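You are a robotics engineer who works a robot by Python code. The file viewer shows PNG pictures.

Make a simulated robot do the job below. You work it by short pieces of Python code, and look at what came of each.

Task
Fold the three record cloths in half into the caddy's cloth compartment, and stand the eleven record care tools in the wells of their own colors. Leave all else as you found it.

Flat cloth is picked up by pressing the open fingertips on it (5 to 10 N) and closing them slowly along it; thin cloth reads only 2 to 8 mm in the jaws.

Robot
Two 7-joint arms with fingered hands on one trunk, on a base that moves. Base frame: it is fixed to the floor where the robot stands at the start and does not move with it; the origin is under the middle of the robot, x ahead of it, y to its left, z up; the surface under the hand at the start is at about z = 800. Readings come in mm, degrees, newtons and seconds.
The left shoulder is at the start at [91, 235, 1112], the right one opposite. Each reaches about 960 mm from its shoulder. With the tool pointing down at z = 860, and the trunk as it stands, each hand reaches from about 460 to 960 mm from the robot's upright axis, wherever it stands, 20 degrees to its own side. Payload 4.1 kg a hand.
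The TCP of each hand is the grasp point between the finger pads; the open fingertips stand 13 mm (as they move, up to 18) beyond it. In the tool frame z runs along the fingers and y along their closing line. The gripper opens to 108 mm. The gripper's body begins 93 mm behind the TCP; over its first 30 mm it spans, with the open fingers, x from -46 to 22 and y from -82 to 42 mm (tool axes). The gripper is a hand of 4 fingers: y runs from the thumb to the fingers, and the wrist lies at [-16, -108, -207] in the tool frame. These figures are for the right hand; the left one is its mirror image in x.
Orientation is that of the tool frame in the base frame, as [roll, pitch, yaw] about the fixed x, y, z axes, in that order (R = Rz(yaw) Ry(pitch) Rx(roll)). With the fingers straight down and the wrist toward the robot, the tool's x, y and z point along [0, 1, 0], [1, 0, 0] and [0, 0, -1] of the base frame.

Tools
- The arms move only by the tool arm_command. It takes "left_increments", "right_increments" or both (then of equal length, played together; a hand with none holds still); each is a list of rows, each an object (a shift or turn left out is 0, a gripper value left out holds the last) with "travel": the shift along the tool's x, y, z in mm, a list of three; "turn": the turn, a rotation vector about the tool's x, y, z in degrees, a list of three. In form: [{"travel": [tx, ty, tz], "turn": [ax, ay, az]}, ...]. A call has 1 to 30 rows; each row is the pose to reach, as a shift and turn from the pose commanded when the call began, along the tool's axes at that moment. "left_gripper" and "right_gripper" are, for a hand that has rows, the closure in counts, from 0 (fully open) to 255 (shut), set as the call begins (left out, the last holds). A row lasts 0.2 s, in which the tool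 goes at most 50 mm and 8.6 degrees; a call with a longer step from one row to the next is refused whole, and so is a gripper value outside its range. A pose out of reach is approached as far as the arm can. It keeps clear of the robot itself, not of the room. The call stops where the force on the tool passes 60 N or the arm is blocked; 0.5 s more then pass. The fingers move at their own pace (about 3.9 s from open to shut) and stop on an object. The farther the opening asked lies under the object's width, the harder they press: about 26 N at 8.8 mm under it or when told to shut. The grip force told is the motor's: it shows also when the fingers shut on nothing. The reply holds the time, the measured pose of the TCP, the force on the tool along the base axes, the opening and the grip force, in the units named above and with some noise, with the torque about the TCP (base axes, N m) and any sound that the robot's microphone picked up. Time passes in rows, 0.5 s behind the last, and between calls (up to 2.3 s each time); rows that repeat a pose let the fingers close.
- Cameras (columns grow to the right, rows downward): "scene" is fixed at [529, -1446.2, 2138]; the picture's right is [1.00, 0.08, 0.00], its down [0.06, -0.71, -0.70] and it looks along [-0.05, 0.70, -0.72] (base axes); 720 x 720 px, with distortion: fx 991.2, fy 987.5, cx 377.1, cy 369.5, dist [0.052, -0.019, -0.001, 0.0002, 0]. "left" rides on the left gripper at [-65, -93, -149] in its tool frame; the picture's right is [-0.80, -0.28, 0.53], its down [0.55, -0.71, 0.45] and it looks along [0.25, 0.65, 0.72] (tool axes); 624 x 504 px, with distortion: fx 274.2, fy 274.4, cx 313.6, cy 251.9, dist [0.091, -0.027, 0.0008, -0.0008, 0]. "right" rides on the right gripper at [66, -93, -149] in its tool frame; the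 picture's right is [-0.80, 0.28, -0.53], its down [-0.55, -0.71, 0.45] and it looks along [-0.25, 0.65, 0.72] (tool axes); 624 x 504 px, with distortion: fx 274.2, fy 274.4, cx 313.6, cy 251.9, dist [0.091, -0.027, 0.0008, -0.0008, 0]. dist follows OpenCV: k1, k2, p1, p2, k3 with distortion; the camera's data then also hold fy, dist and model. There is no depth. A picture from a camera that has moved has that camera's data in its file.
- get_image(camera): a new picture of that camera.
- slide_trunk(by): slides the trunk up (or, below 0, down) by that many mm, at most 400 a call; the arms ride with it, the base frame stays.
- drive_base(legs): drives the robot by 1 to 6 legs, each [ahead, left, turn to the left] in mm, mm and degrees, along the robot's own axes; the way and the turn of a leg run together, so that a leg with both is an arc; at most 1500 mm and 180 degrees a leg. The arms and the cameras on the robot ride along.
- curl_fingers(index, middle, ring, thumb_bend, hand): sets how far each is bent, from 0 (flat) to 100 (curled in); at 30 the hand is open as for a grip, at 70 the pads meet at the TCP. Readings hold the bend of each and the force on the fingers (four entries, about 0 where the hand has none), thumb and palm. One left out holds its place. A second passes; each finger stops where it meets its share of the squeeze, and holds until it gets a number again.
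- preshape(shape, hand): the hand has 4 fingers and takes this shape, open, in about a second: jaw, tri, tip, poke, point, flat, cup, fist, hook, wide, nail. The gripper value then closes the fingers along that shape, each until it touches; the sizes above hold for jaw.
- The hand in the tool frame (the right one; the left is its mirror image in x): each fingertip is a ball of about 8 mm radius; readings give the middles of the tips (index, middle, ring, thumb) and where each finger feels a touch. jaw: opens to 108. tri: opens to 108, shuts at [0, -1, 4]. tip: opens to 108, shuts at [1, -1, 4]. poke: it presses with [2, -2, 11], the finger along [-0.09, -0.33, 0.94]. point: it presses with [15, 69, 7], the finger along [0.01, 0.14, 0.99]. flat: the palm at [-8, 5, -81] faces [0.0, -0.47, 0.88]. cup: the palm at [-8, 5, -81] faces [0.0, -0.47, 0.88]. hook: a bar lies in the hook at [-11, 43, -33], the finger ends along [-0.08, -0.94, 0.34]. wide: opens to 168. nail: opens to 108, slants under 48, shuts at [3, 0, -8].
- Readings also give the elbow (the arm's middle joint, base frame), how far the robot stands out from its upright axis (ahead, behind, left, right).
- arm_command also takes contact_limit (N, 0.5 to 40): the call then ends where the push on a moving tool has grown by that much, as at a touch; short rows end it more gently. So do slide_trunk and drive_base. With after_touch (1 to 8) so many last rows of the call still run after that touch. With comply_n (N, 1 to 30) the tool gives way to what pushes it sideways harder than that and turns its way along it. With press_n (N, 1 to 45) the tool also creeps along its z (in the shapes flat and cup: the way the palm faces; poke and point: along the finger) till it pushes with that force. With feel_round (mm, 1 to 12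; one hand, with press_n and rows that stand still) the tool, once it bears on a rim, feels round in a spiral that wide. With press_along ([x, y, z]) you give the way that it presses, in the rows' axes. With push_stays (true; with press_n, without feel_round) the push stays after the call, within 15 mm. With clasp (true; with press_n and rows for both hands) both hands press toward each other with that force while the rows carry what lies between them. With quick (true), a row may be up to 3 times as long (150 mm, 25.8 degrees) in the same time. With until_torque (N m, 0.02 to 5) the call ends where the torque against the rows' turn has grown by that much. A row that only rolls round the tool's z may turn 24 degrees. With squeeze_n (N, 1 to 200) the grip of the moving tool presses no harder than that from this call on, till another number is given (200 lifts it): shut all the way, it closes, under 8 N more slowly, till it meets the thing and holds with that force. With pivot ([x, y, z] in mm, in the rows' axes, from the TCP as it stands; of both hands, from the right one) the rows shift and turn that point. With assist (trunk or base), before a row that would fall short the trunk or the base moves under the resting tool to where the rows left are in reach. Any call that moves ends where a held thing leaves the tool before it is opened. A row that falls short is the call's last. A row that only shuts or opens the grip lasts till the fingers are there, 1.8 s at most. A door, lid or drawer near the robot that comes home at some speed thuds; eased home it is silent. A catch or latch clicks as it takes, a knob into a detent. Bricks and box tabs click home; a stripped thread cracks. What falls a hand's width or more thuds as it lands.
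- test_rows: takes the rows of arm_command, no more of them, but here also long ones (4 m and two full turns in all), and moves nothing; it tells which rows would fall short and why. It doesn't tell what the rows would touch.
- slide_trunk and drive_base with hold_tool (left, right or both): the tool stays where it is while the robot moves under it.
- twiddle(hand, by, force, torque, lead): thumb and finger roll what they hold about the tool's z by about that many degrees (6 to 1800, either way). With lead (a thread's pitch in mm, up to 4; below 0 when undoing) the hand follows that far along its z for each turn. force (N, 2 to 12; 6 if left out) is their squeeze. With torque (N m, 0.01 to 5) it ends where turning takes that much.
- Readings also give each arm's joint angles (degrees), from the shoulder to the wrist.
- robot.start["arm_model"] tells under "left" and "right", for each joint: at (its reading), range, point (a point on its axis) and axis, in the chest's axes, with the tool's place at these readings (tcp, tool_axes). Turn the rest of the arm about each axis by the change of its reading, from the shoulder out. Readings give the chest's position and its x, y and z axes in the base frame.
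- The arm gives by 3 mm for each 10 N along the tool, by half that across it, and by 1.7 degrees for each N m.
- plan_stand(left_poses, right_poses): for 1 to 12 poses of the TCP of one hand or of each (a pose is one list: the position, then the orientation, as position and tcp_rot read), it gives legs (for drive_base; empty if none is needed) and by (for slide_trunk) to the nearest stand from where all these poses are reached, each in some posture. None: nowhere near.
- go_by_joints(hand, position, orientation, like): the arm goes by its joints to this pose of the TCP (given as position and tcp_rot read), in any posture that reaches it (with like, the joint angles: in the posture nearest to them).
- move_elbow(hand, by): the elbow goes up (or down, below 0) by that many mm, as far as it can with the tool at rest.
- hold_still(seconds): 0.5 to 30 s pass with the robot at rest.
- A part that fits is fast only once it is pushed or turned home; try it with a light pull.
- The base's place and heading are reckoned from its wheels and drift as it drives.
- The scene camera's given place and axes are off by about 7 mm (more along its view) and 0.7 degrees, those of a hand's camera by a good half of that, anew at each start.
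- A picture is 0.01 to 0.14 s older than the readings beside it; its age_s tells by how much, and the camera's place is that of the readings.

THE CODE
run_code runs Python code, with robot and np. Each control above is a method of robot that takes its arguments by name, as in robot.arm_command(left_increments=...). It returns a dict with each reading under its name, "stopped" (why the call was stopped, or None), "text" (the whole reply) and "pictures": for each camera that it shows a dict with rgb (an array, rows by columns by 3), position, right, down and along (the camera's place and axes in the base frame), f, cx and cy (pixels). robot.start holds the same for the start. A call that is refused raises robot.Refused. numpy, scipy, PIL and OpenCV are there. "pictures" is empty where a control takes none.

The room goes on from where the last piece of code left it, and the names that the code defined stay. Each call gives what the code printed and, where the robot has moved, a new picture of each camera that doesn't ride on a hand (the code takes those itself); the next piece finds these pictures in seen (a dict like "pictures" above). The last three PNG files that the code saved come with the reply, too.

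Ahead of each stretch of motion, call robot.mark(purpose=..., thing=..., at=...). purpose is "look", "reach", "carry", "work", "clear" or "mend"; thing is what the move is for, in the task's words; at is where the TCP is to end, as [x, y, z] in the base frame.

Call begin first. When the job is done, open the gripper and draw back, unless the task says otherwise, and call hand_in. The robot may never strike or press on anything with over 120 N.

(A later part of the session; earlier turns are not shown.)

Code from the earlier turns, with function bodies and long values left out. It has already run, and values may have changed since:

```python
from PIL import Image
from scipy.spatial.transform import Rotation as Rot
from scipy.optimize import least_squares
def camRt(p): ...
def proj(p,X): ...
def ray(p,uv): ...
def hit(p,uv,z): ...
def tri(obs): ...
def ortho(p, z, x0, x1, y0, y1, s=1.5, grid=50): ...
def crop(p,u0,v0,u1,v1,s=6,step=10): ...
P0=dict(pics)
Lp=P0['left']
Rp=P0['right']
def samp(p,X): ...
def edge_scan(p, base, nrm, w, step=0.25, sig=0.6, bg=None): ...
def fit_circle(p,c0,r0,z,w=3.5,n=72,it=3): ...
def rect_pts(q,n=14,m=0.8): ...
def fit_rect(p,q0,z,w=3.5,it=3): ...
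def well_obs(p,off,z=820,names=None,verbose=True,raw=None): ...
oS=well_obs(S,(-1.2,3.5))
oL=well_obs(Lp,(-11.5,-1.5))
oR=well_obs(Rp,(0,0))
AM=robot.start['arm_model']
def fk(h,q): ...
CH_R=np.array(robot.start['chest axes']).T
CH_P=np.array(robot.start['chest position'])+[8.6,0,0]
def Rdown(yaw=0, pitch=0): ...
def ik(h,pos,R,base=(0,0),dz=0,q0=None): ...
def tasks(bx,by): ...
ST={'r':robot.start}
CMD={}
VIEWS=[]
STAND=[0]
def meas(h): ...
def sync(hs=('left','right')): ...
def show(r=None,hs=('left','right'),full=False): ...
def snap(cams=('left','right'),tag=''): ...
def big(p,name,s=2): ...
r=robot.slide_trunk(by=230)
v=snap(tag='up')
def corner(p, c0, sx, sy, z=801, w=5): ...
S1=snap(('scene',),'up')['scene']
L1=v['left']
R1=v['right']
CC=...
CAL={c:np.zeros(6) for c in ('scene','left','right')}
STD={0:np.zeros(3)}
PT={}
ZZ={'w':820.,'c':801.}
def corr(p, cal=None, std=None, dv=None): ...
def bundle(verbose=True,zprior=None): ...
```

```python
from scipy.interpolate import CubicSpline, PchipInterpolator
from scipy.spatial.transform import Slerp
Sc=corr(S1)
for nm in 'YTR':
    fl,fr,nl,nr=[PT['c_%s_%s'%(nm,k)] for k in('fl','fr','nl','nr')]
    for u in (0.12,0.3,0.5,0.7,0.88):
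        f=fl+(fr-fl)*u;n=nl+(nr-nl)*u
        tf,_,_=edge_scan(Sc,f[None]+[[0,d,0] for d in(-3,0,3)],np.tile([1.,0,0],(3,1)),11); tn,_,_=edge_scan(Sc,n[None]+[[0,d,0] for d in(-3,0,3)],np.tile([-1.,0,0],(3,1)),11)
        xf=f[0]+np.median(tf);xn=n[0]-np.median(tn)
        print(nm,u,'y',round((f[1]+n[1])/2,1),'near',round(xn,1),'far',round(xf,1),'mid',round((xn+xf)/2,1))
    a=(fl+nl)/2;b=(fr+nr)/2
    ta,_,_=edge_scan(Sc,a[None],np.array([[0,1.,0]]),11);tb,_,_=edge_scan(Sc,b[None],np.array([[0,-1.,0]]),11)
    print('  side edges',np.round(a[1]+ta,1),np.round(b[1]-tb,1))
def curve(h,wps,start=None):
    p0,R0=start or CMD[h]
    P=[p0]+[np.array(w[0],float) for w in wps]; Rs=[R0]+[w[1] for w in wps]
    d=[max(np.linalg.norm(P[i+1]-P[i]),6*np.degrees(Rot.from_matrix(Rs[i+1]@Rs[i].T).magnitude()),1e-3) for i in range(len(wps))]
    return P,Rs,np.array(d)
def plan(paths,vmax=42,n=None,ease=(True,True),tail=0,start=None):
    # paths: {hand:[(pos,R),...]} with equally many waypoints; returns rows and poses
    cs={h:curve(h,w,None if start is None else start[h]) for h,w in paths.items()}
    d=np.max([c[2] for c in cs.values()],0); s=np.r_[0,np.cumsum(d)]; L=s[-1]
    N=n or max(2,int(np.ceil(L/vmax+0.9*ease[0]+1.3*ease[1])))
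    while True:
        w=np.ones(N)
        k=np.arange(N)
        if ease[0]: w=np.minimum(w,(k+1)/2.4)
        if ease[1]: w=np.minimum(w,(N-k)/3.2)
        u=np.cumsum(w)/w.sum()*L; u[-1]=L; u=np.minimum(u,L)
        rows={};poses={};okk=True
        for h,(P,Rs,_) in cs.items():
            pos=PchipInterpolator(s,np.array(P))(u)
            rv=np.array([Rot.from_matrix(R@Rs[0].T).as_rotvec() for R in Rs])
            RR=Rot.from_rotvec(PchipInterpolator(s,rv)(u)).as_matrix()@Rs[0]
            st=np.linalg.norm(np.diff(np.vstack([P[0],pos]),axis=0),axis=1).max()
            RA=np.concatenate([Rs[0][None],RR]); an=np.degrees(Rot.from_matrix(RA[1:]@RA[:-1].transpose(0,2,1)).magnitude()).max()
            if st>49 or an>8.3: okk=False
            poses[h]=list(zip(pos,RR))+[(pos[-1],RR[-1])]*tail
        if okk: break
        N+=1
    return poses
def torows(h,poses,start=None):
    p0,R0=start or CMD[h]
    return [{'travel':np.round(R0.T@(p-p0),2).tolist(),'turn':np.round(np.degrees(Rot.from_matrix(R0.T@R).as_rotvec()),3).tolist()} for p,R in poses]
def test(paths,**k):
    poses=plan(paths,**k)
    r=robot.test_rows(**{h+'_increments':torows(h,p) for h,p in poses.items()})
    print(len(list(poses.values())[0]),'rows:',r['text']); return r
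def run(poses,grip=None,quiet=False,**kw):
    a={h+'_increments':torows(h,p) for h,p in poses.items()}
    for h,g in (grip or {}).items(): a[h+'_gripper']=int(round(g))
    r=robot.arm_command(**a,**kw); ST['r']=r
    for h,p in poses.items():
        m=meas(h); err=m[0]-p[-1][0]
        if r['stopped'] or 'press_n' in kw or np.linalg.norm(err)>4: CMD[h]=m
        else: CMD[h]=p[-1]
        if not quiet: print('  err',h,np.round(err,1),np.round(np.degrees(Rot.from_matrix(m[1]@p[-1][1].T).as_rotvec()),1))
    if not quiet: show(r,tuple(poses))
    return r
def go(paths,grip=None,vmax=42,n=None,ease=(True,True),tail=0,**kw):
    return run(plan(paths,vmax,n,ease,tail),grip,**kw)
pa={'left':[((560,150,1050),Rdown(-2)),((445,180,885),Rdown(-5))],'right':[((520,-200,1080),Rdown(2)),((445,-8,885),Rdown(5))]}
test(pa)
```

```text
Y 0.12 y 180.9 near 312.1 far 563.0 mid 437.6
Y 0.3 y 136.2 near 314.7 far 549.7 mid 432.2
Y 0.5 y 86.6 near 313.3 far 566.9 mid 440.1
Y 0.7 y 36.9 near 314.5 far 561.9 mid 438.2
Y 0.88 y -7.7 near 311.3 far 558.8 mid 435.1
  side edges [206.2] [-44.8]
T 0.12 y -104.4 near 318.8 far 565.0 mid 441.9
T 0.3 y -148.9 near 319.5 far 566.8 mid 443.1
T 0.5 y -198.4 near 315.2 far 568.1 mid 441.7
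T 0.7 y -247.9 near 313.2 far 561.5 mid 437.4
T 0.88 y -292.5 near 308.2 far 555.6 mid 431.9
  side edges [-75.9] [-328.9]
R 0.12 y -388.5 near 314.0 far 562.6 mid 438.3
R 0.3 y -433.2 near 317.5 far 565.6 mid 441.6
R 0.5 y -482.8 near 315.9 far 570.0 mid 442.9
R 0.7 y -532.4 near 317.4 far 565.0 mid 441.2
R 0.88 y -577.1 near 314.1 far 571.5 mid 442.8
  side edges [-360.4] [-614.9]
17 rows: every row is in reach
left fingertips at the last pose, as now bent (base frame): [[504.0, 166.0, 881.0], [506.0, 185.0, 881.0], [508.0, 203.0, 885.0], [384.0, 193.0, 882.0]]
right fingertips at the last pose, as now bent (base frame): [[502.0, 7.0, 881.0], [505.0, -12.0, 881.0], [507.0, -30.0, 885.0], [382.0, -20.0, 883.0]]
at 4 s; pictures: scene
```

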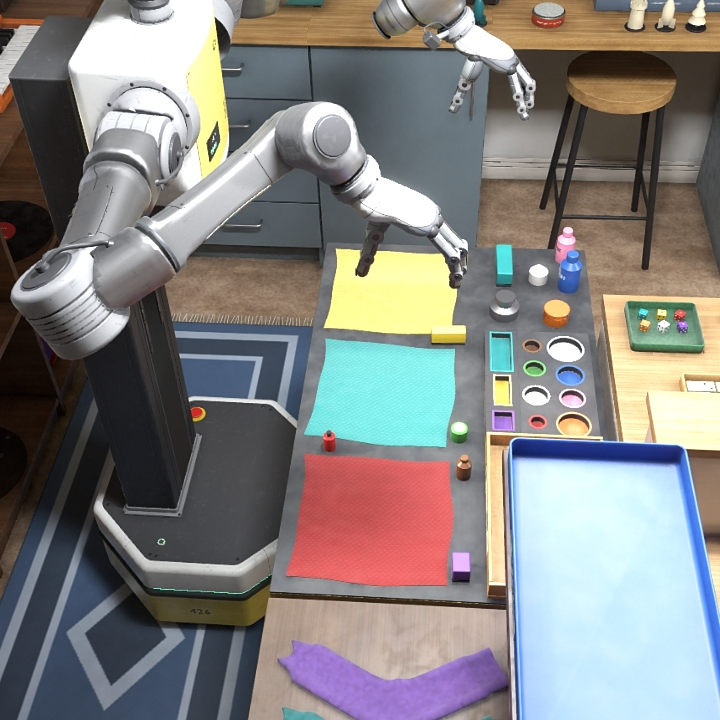

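```python
YL,YR=Rdown(-5),Rdown(5)
pa={'left':[((560,145,1050),Rdown(-2)),((445,167,885),YL),((436.5,167,830),YL)],'right':[((520,-200,1080),Rdown(2)),((445,-12,885),YR),((435.5,-5,830),YR)]}
t=test(pa)
if 'every row' in t['text']:
    robot.mark(purpose='reach',thing='yellow record cloth',at=[436,167,814])
    go(pa,grip={'left':140,'right':140}); show(full=True)
    v=snap(tag='preY'); big(v['left'],'a.png');big(v['right'],'b.png')
```

```text
18 rows: every row is in reach
left fingertips at the last pose, as now bent (base frame): [[495.0, 153.0, 826.0], [498.0, 172.0, 826.0], [499.0, 190.0, 830.0], [375.0, 180.0, 827.0]]
right fingertips at the last pose, as now bent (base frame): [[493.0, 10.0, 826.0], [496.0, -9.0, 826.0], [497.0, -27.0, 830.0], [373.0, -17.0, 828.0]]
  err left [-1.1  0.6  0.2] [-0.3 -0.2 -0.1]
  err right [-2.4 -0.4  0.4] [-0.2  0.2 -0.2]
t 9.3 stopped: None
  left [435.4, 167.6, 830.2] [179.8, 0.3, 84.9] F [0.3, -0.5, 1.1] w 49.4 gf 0.0 ff [0.1, 0.0, 0.0, 0.0, 0.1, 0.0] q [28, 53, -86, 126, -8, -73, 94]
  right [433.1, -5.4, 830.4] [-179.8, 0.2, 94.8] F [1.1, 0.0, 1.9] w 47.8 gf 0.0 ff [0.0, 0.0, 0.0, 0.0, 0.0, 0.1] q [19, 22, -74, 115, -12, -89, 76]
   > left joints allow a turn about the tool's z of: [350.0, -40.0]
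   > right joints allow a turn about the tool's z of: [40.0, -100.0]
t 9.3 stopped: None
  left [435.4, 167.6, 830.2] [179.8, 0.3, 84.9] F [0.3, -0.5, 1.1] w 49.4 gf 0.0 ff [0.1, 0.0, 0.0, 0.0, 0.1, 0.0] q [28, 53, -86, 126, -8, -73, 94]
    tips [[-8.0, 31.4, 4.5], [10.1, 31.6, 4.5], [27.5, 32.0, -0.2], [2.8, -32.9, 3.0]] M [0.29, 0.07, 0.04]
  right [433.1, -5.4, 830.4] [-179.8, 0.2, 94.8] F [1.1, 0.0, 1.9] w 47.8 gf 0.0 ff [0.0, 0.0, 0.0, 0.0, 0.0, 0.1] q [19, 22, -74, 115, -12, -89, 76]
    tips [[8.9, 32.4, 4.1], [-9.8, 32.2, 4.9], [-26.2, 33.3, 0.9], [-2.4, -32.7, 3.1]] M [-0.11, 0.27, 0.1]
   > left joints allow a turn about the tool's z of: [350.0, -40.0]
   > right joints allow a turn about the tool's z of: [40.0, -100.0]
at 9 s; pictures: scene, a.png, b.png
```

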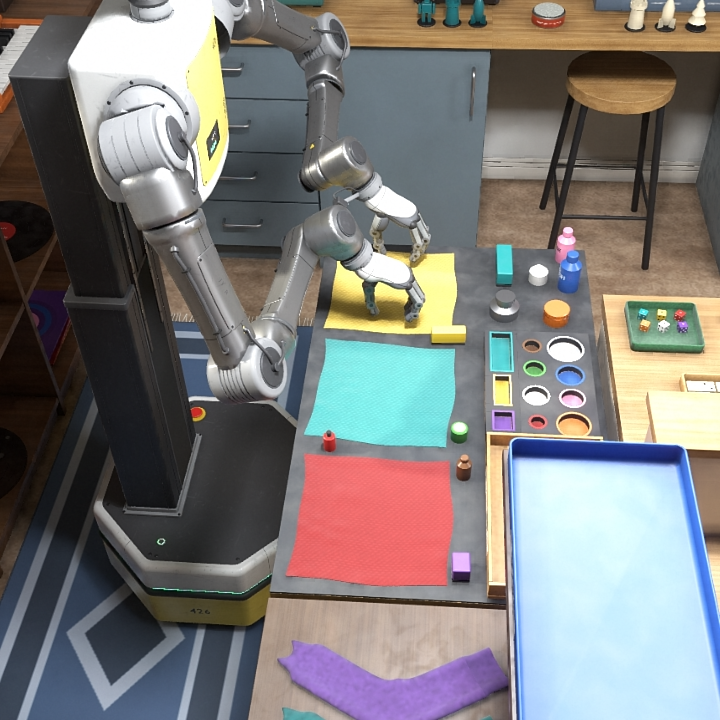

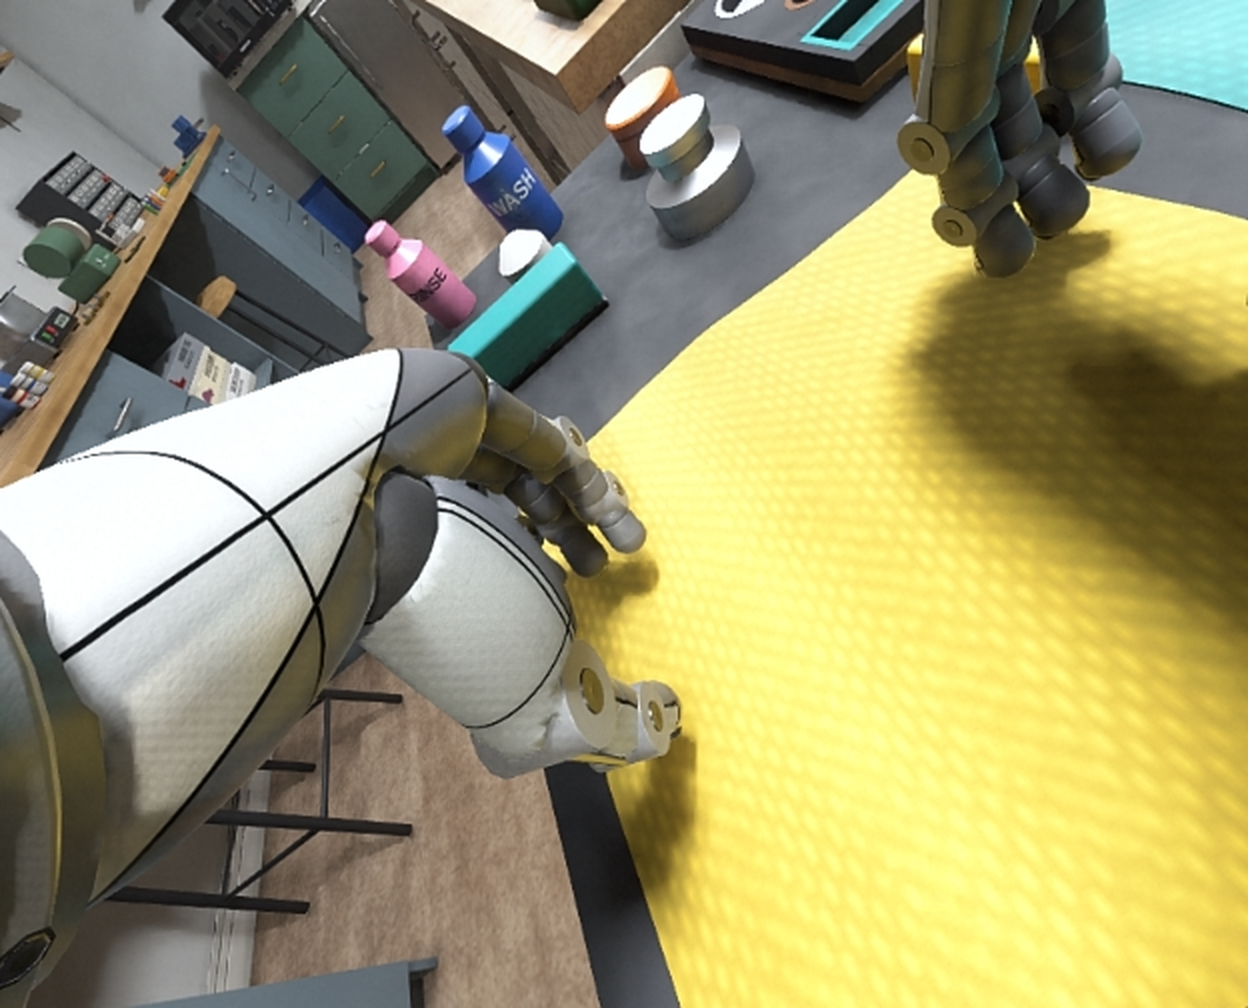

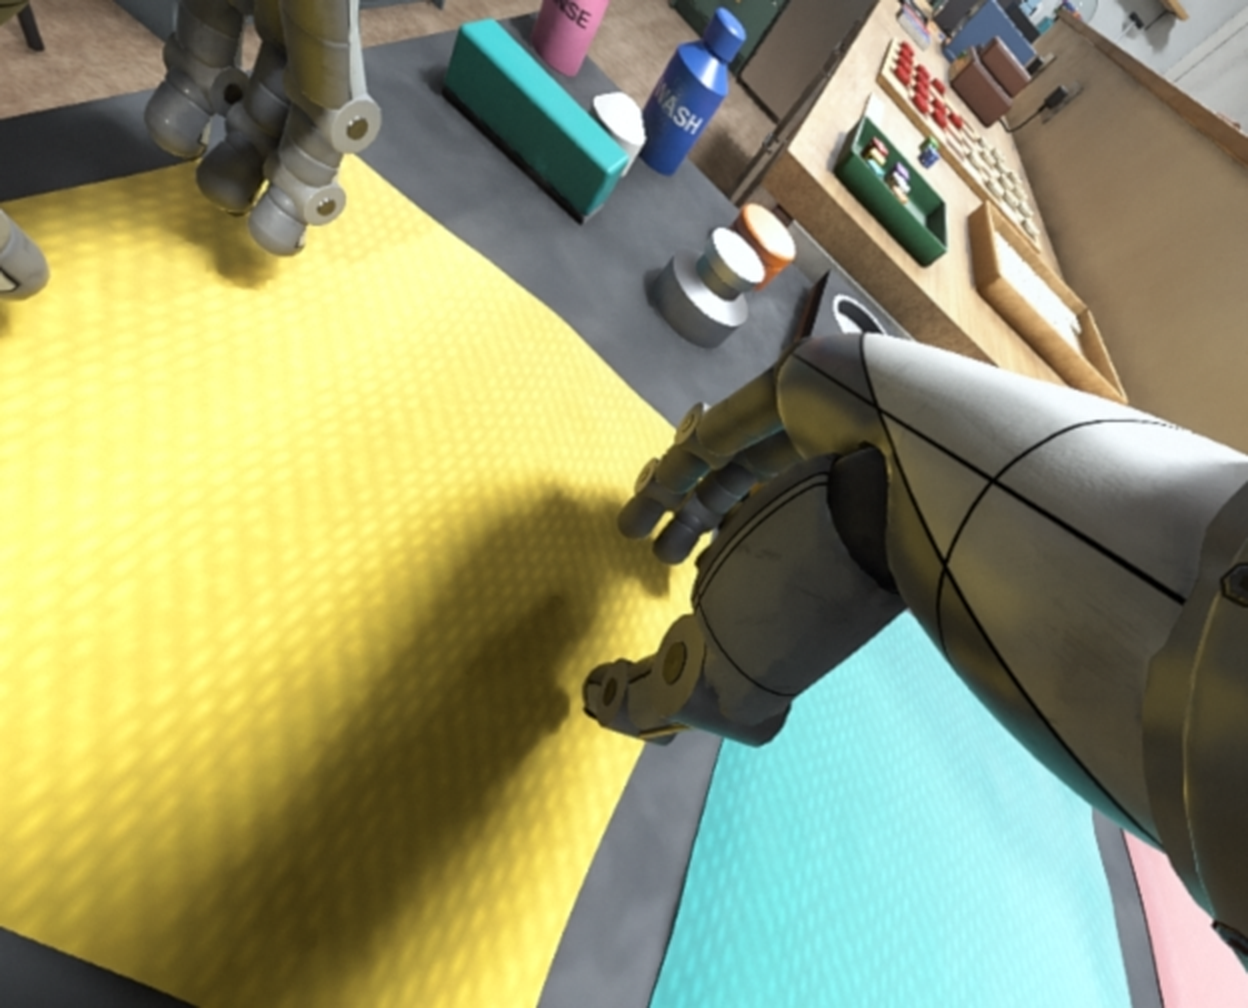

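```python
def still(hs,n): return {h:[CMD[h]]*n for h in hs}
BOTH=('left','right')
YL,YR=Rdown(-5,1.2),Rdown(5,1.2)
robot.mark(purpose='reach',thing='yellow record cloth',at=[436,167,813])
ps=plan({'left':[((437,167,821),YL)],'right':[((437,-5,821),YR)]},n=2,ease=(False,False),tail=4)
r=run(ps,press_n=7); print(r['left_fingertips'],r['right_fingertips'])
if min(r['left_ft_force'][2],r['right_ft_force'][2])>3.5:
    robot.mark(purpose='work',thing='yellow record cloth',at=list(CMD['left'][0]))
    r=run(still(BOTH,10),grip={'left':255,'right':255},press_n=7); print(r['left_fingertips'],r['right_fingertips'])
v=snap(tag='pinchY'); big(v['left'],'a.png');big(v['right'],'b.png')
```

```text
err left [-1.2  0.  -7.5] [-0.2  0.1 -0.1]
  err right [-2.4 -0.1 -1.4] [-0.1 -0.  -0.1]
t 11.0 stopped: None
  left [435.8, 167.0, 813.5] [178.9, 0.2, 84.9] F [-0.2, 0.2, 2.1] w 49.7 gf 0.0 ff [0.0, 0.0, 0.0, 0.1, 0.0, 0.0] q [27, 51, -87, 122, -11, -71, 94]
  right [434.6, -5.1, 819.6] [178.8, 0.1, 94.9] F [0.9, -0.6, 2.8] w 47.8 gf 0.1 ff [0.0, 0.0, 0.1, 0.0, 0.1, 0.0] q [19, 22, -74, 113, -14, -86, 77]
   > left_mean force: [0.1, -0.28, 0.89]
   > right_mean force: [0.48, -0.54, 2.39]
   > left joints allow a turn about the tool's z of: [350.0, -40.0]
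   > right joints allow a turn about the tool's z of: [40.0, -120.0]
[[-8.0, 31.4, 4.5], [10.1, 31.6, 4.5], [27.5, 32.0, -0.2], [2.8, -32.9, 3.0]] [[8.9, 32.4, 4.1], [-9.8, 32.2, 4.9], [-26.2, 33.3, 0.9], [-2.4, -32.7, 3.1]]
at 11 s; pictures: scene, a.png, b.png
```

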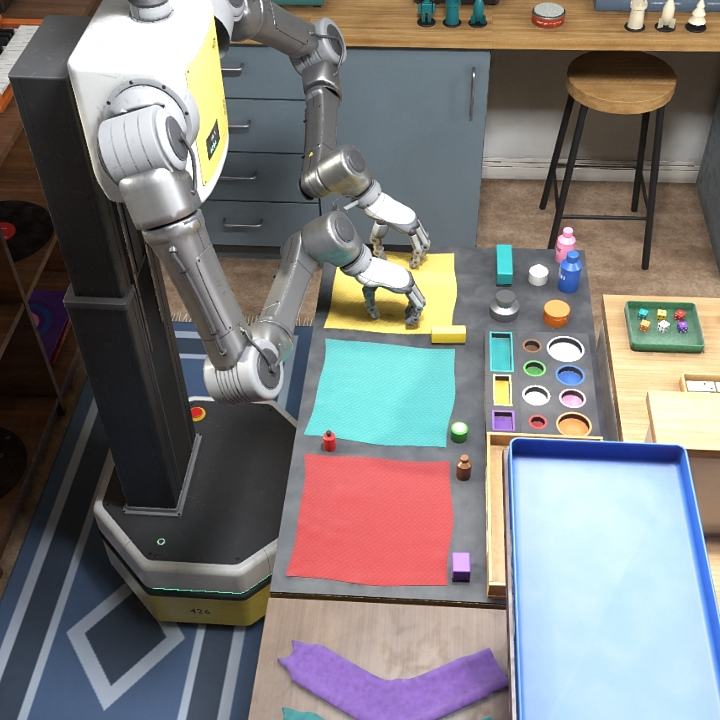

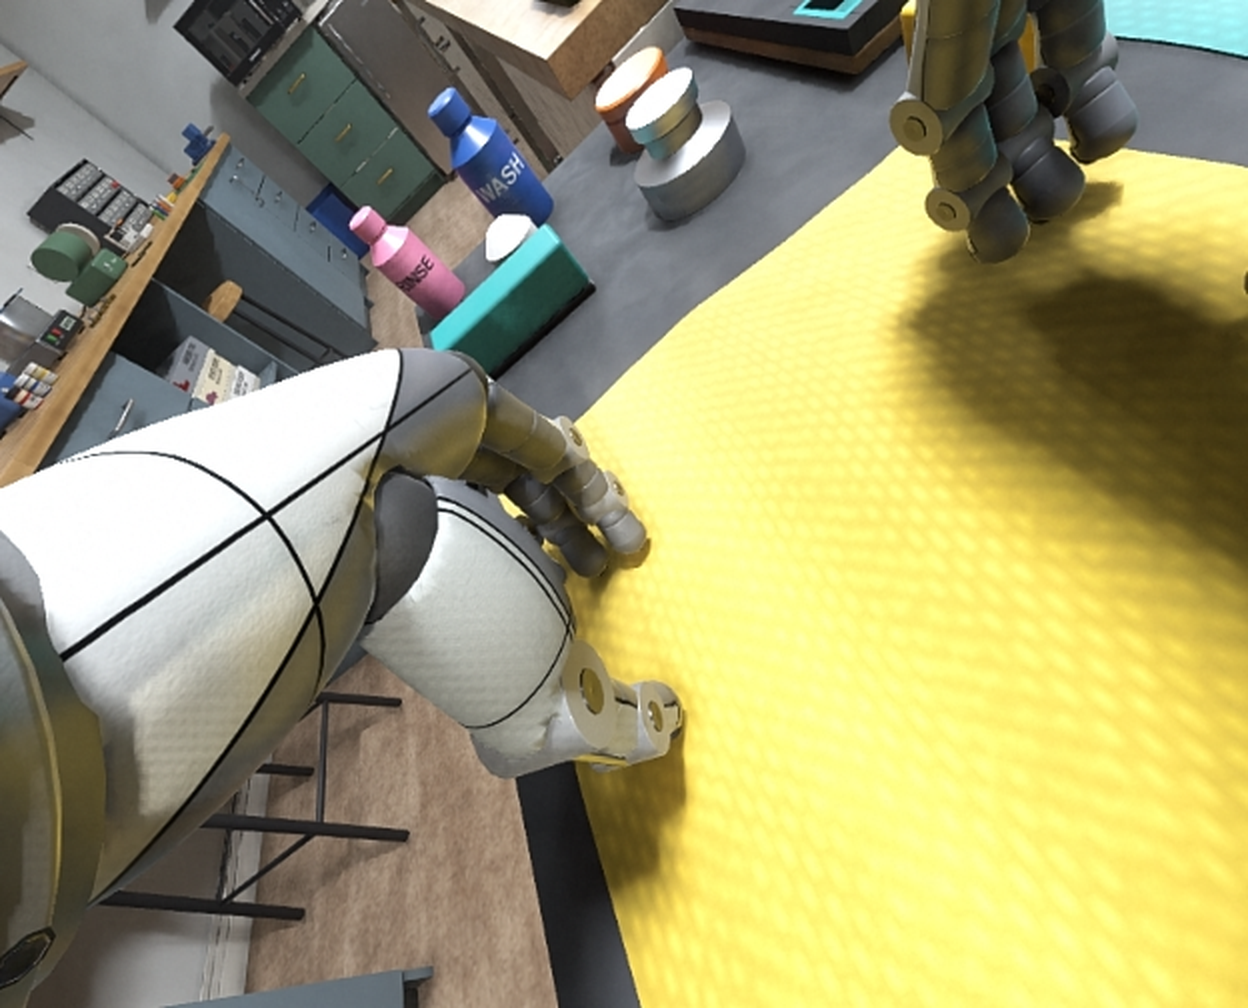

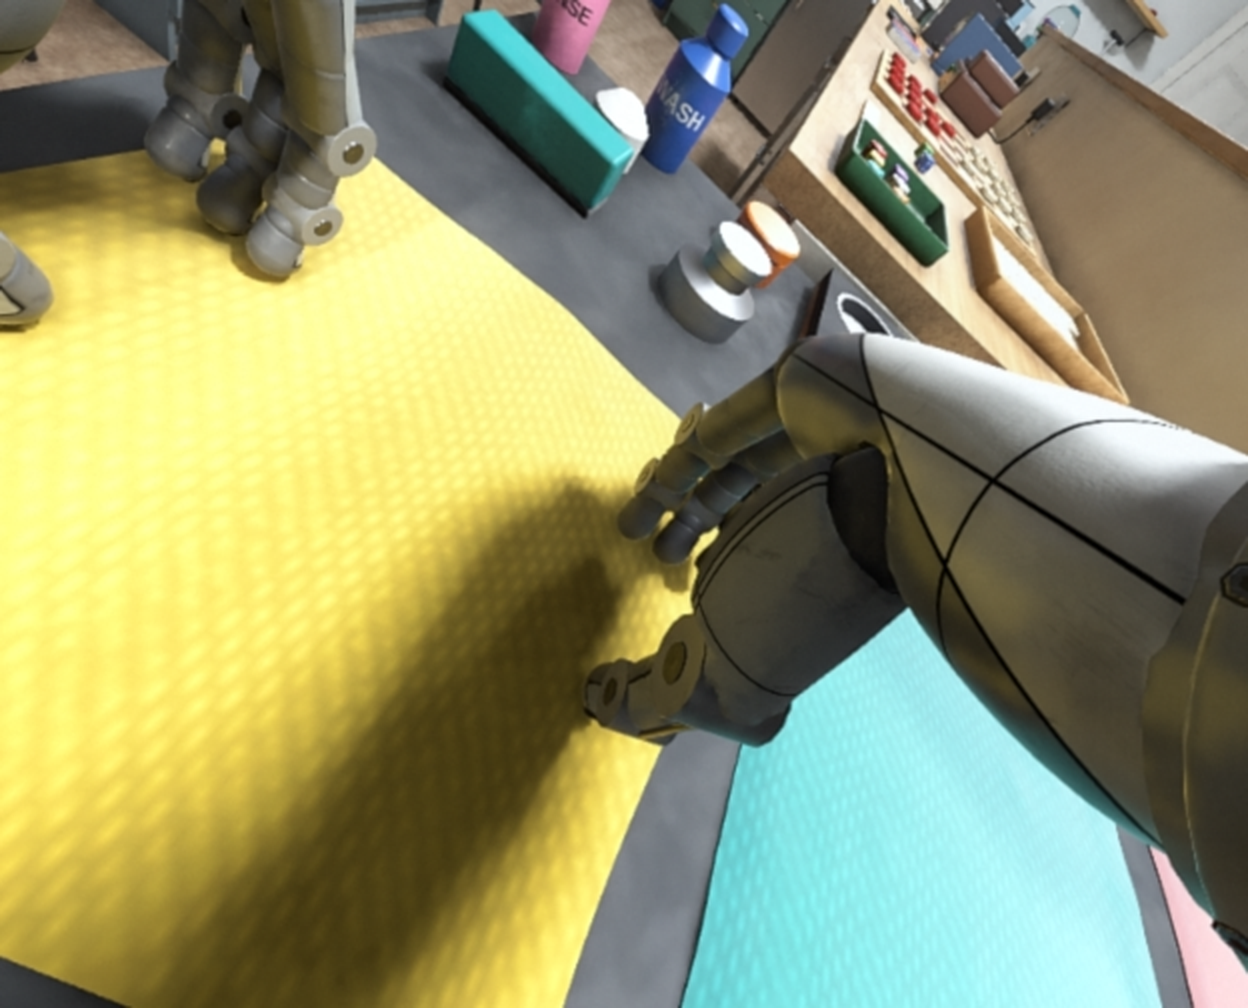

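```python
robot.mark(purpose='reach',thing='yellow record cloth',at=[436,167,811])
ps=plan({'left':[((436.5,167,812),YL)],'right':[((436.5,-5,812.5),YR)]},n=2,ease=(False,False),tail=4)
r=run(ps,press_n=8); print(r['text'])
```

```text
err left [-0.4  0.   1.1] [-0.2  0.2 -0.1]
  err right [-0.5 -0.2  1.2] [-0.1  0.3 -0.1]
t 12.5 stopped: None
  left [436.1, 167.0, 813.1] [179.0, 0.2, 84.9] F [-0.7, 1.6, 6.9] w 49.7 gf 0.1 ff [0.0, 0.0, 0.0, 0.1, 0.1, 0.0] q [27, 51, -86, 122, -10, -71, 94]
  right [436.0, -5.2, 813.7] [179.1, 0.1, 94.9] F [0.1, -1.0, 6.2] w 49.4 gf 0.0 ff [0.0, 0.1, 0.0, 0.0, 0.0, 0.1] q [19, 22, -74, 112, -14, -85, 77]
   > left_mean force: [-0.87, 0.29, 7.23]
   > right_mean force: [0.56, -1.34, 7.26]
   > left joints allow a turn about the tool's z of: [350.0, -40.0]
   > right joints allow a turn about the tool's z of: [40.0, -120.0]
time: 12.5
left_position: [436.1, 167.0, 813.1]
left_tcp_rot: [179.0, 0.2, 84.9]
left_ft_force: [-0.7, 1.6, 6.9]
left_mean force: [-0.87, 0.29, 7.23]
left_moment: [0.05, 0.21, -0.04]
left_grip_width: 49.7
left_grip_force: 0.1
left_shape: jaw
left_bend: [52.0, 52.0, 52.0, 50.0]
left_finger forces: [0.0, 0.0, 0.0, 0.1, 0.1, 0.0]
left_fingertips: [[-8.0, 31.4, 4.5], [10.1, 31.6, 4.5], [27.5, 32.0, -0.2], [3.7, -33.0, 1.9]]
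left_joint angles: [26.9, 51.3, -86.4, 122.3, -10.5, -71.0, 94.4]
left_elbow: [233.0, 507.0, 1100.0]
right_position: [436.0, -5.2, 813.7]
right_tcp_rot: [179.1, 0.1, 94.9]
right_ft_force: [0.1, -1.0, 6.2]
right_mean force: [0.56, -1.34, 7.26]
right_moment: [-0.09, 0.43, 0.24]
right_grip_width: 49.4
right_grip_force: 0.0
right_shape: jaw
right_bend: [52.0, 53.0, 52.0, 52.0]
right_finger forces: [0.0, 0.1, 0.0, 0.0, 0.0, 0.1]
right_fingertips: [[8.9, 32.4, 4.1], [-10.8, 31.5, 4.2], [-26.2, 33.3, 0.9], [-2.4, -32.7, 3.1]]
right_joint angles: [18.6, 22.0, -74.3, 111.7, -14.1, -85.1, 77.1]
right_elbow: [208.0, -348.0, 983.0]
left joints allow a turn about the tool's z of: [350.0, -40.0]
right joints allow a turn about the tool's z of: [40.0, -120.0]
trunk travel left (down, up): [-834.0, 106.0]
robot x, y, heading: [2.6, -3.1, -0.0]
stands out: [510.0, 290.0, 580.0, 410.0]
chest position: [10.2, 1.9, 1331.4]
chest axes: [[1.0, 0.0001, -0.0073], [-0.0001, 1.0, -0.0014], [0.0073, 0.0014, 1.0]]
at 13 s; pictures: scene
```

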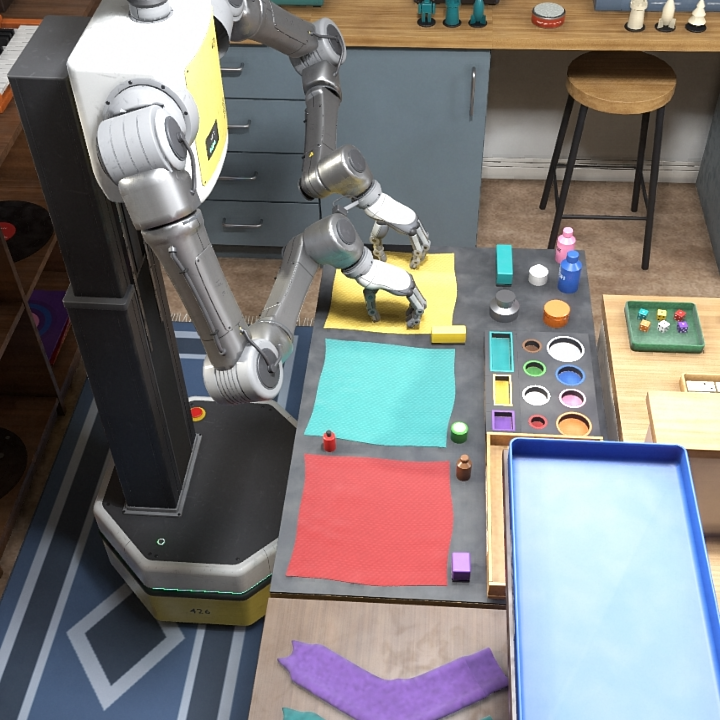

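```python
robot.mark(purpose='work',thing='yellow record cloth',at=[436,167,813])
r=run(still(BOTH,9),grip={'left':255,'right':255},press_n=8); print(r['left_fingertips'],r['right_fingertips'])
v=snap(tag='pinchY'); big(v['left'],'a.png');big(v['right'],'b.png')
```

```text
err left [ 0.5  0.1 -0.6] [ 0.   0.2 -0.1]
  err right [ 1.1 -0.1 -0.4] [ 0.  -0.3  0.3]
t 16.0 stopped: stopped in row 1 (right hand): the held thing left the tool; the commanded pose is now the measured one
  left [436.6, 167.1, 812.5] [179.2, 0.2, 84.8] F [-0.7, -0.6, -0.4] w 0.0 gf 26.1 ff [0.1, 0.0, 0.0, 0.0, 0.1, 0.1] q [27, 51, -86, 122, -10, -71, 94]
  right [437.1, -5.3, 813.3] [178.8, 0.1, 95.2] F [-1.4, -1.3, 6.4] w 0.0 gf 0.0 ff [0.1, 0.0, 0.1, 0.0, 0.1, 0.1] q [18, 22, -74, 112, -15, -85, 77]
   > left joints allow a turn about the tool's z of: [350.0, -40.0]
   > right joints allow a turn about the tool's z of: [40.0, -120.0]
   > stopped in row 1 (right hand): the held thing left the tool; the commanded pose is now the measured one
[[-8.1, -1.2, 2.2], [10.3, -3.1, 1.8], [27.2, 0.8, 0.2], [-0.8, -7.9, 0.9]] [[9.2, 4.1, 3.9], [-10.1, -3.6, 3.1], [-27.0, 1.0, 0.8], [1.6, -6.3, 1.7]]
at 16 s; pictures: scene, a.png, b.png
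```

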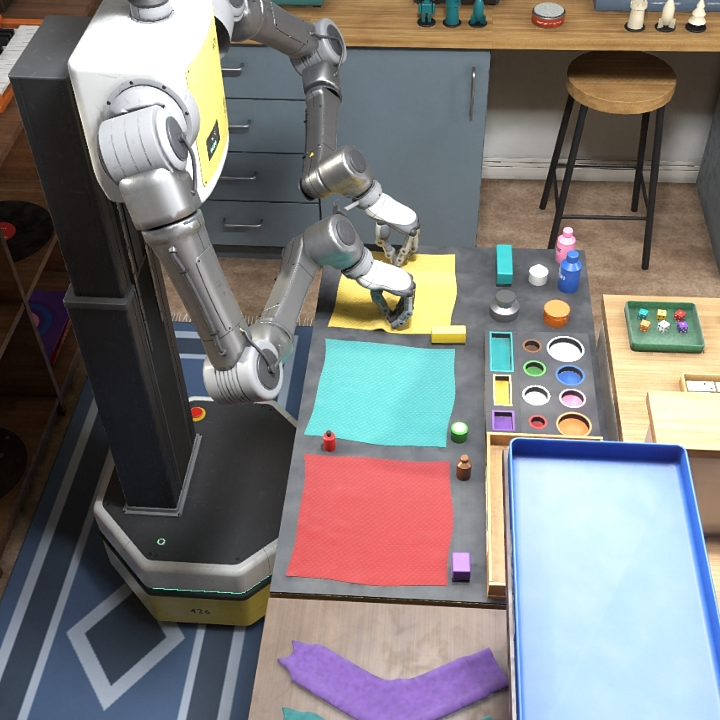

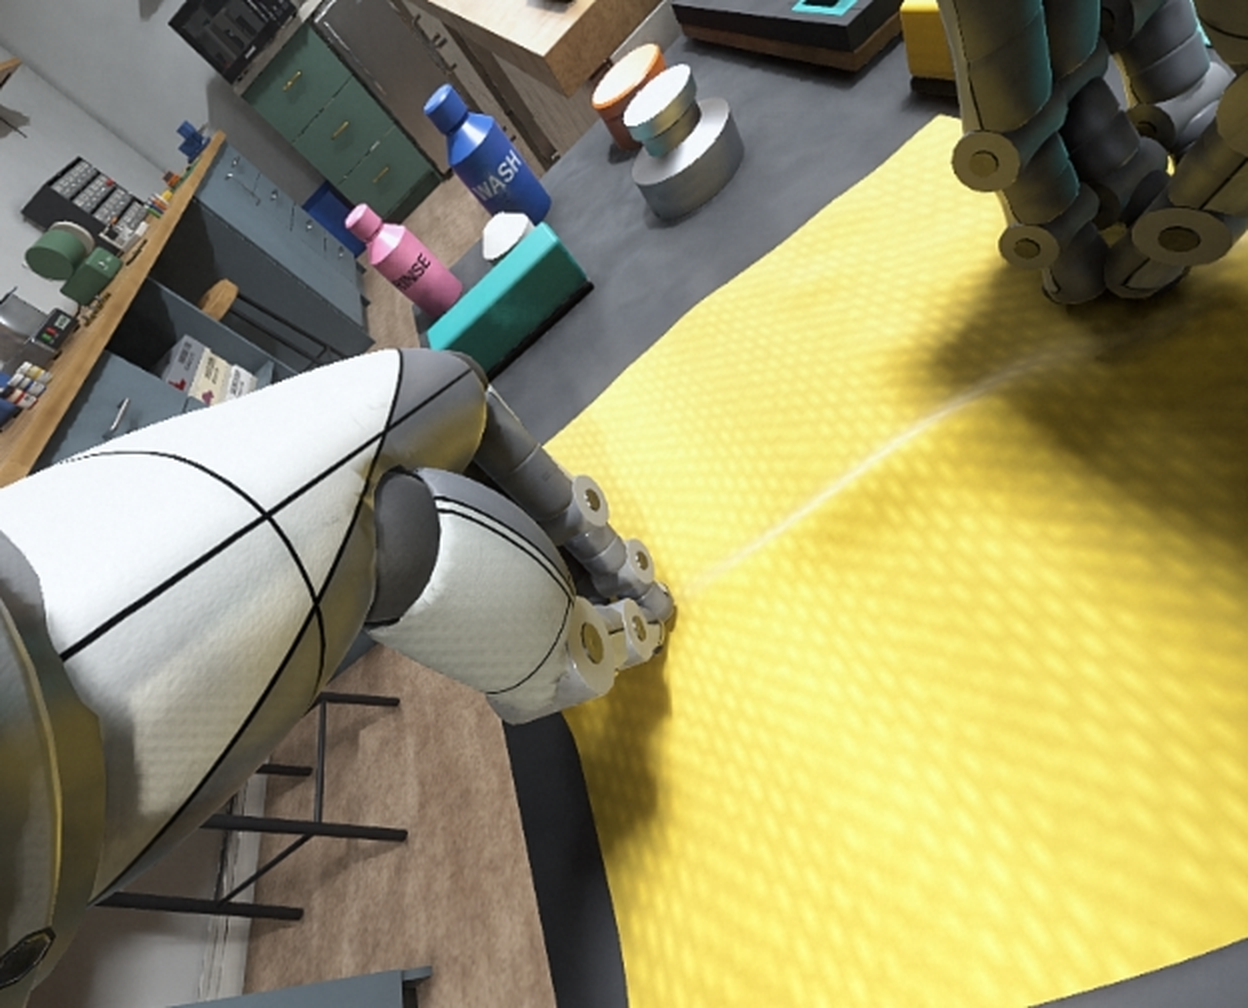

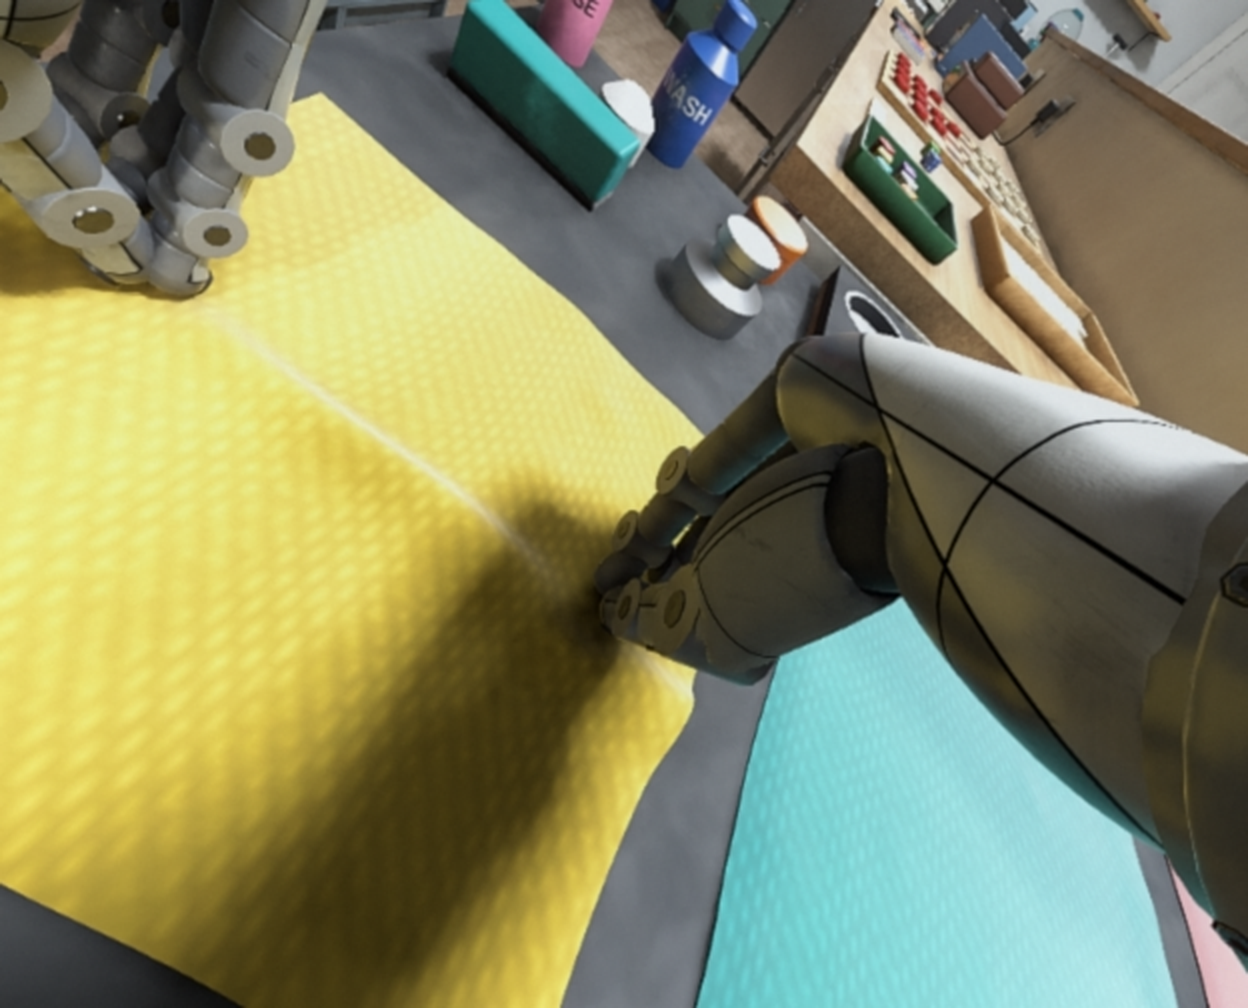

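```python
print(r['text'])
S2=snap(('scene',),'pinchY')['scene']
a=ortho(corr(S1),801,280,620,-80,250,2.5);b=ortho(corr(S2),801,280,620,-80,250,2.5)
im=Image.new('RGB',(a.size[0]*2,a.size[1]));im.paste(a,(0,0));im.paste(b,(a.size[0],0));im.save('a.png')
crop(v['left'],470,60,624,200,7,20).save('b.png');crop(v['right'],0,60,160,200,7,20).save('c.png')
```

```text
time: 16.0
left_position: [436.6, 167.1, 812.5]
left_tcp_rot: [179.2, 0.2, 84.8]
left_ft_force: [-0.7, -0.6, -0.4]
left_moment: [0.04, -0.11, 0.0]
left_grip_width: 0.0
left_grip_force: 26.1
left_shape: jaw
left_bend: [71.0, 73.0, 71.0, 67.0]
left_finger forces: [0.1, 0.0, 0.0, 0.0, 0.1, 0.1]
left_fingertips: [[-8.1, -1.2, 2.2], [10.3, -3.1, 1.8], [27.2, 0.8, 0.2], [-0.8, -7.9, 0.9]]
left_joint angles: [26.7, 51.4, -86.3, 122.3, -10.5, -70.9, 94.2]
left_elbow: [233.0, 507.0, 1100.0]
right_position: [437.1, -5.3, 813.3]
right_tcp_rot: [178.8, 0.1, 95.2]
right_ft_force: [-1.4, -1.3, 6.4]
right_moment: [-0.26, 0.24, -0.01]
right_grip_width: 0.0
right_grip_force: 0.0
right_shape: jaw
right_bend: [71.0, 73.0, 71.0, 72.0]
right_finger forces: [0.1, 0.0, 0.1, 0.0, 0.1, 0.1]
right_fingertips: [[9.2, 4.1, 3.9], [-10.1, -3.6, 3.1], [-27.0, 1.0, 0.8], [1.6, -6.3, 1.7]]
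right_joint angles: [18.4, 22.1, -74.4, 111.7, -14.6, -84.7, 77.0]
right_elbow: [207.1, -348.0, 983.0]
left joints allow a turn about the tool's z of: [350.0, -40.0]
right joints allow a turn about the tool's z of: [40.0, -120.0]
trunk travel left (down, up): [-833.0, 107.0]
robot x, y, heading: [2.8, -3.1, -0.0]
stands out: [480.0, 290.0, 580.0, 410.0]
chest position: [11.7, 1.7, 1331.3]
chest axes: [[1.0, -0.0002, -0.0083], [0.0002, 1.0, -0.0013], [0.0083, 0.0013, 1.0]]
stopped in row 1 (right hand): the held thing left the tool; the commanded pose is now the measured one
at 16 s; pictures: a.png, b.png, c.png
```

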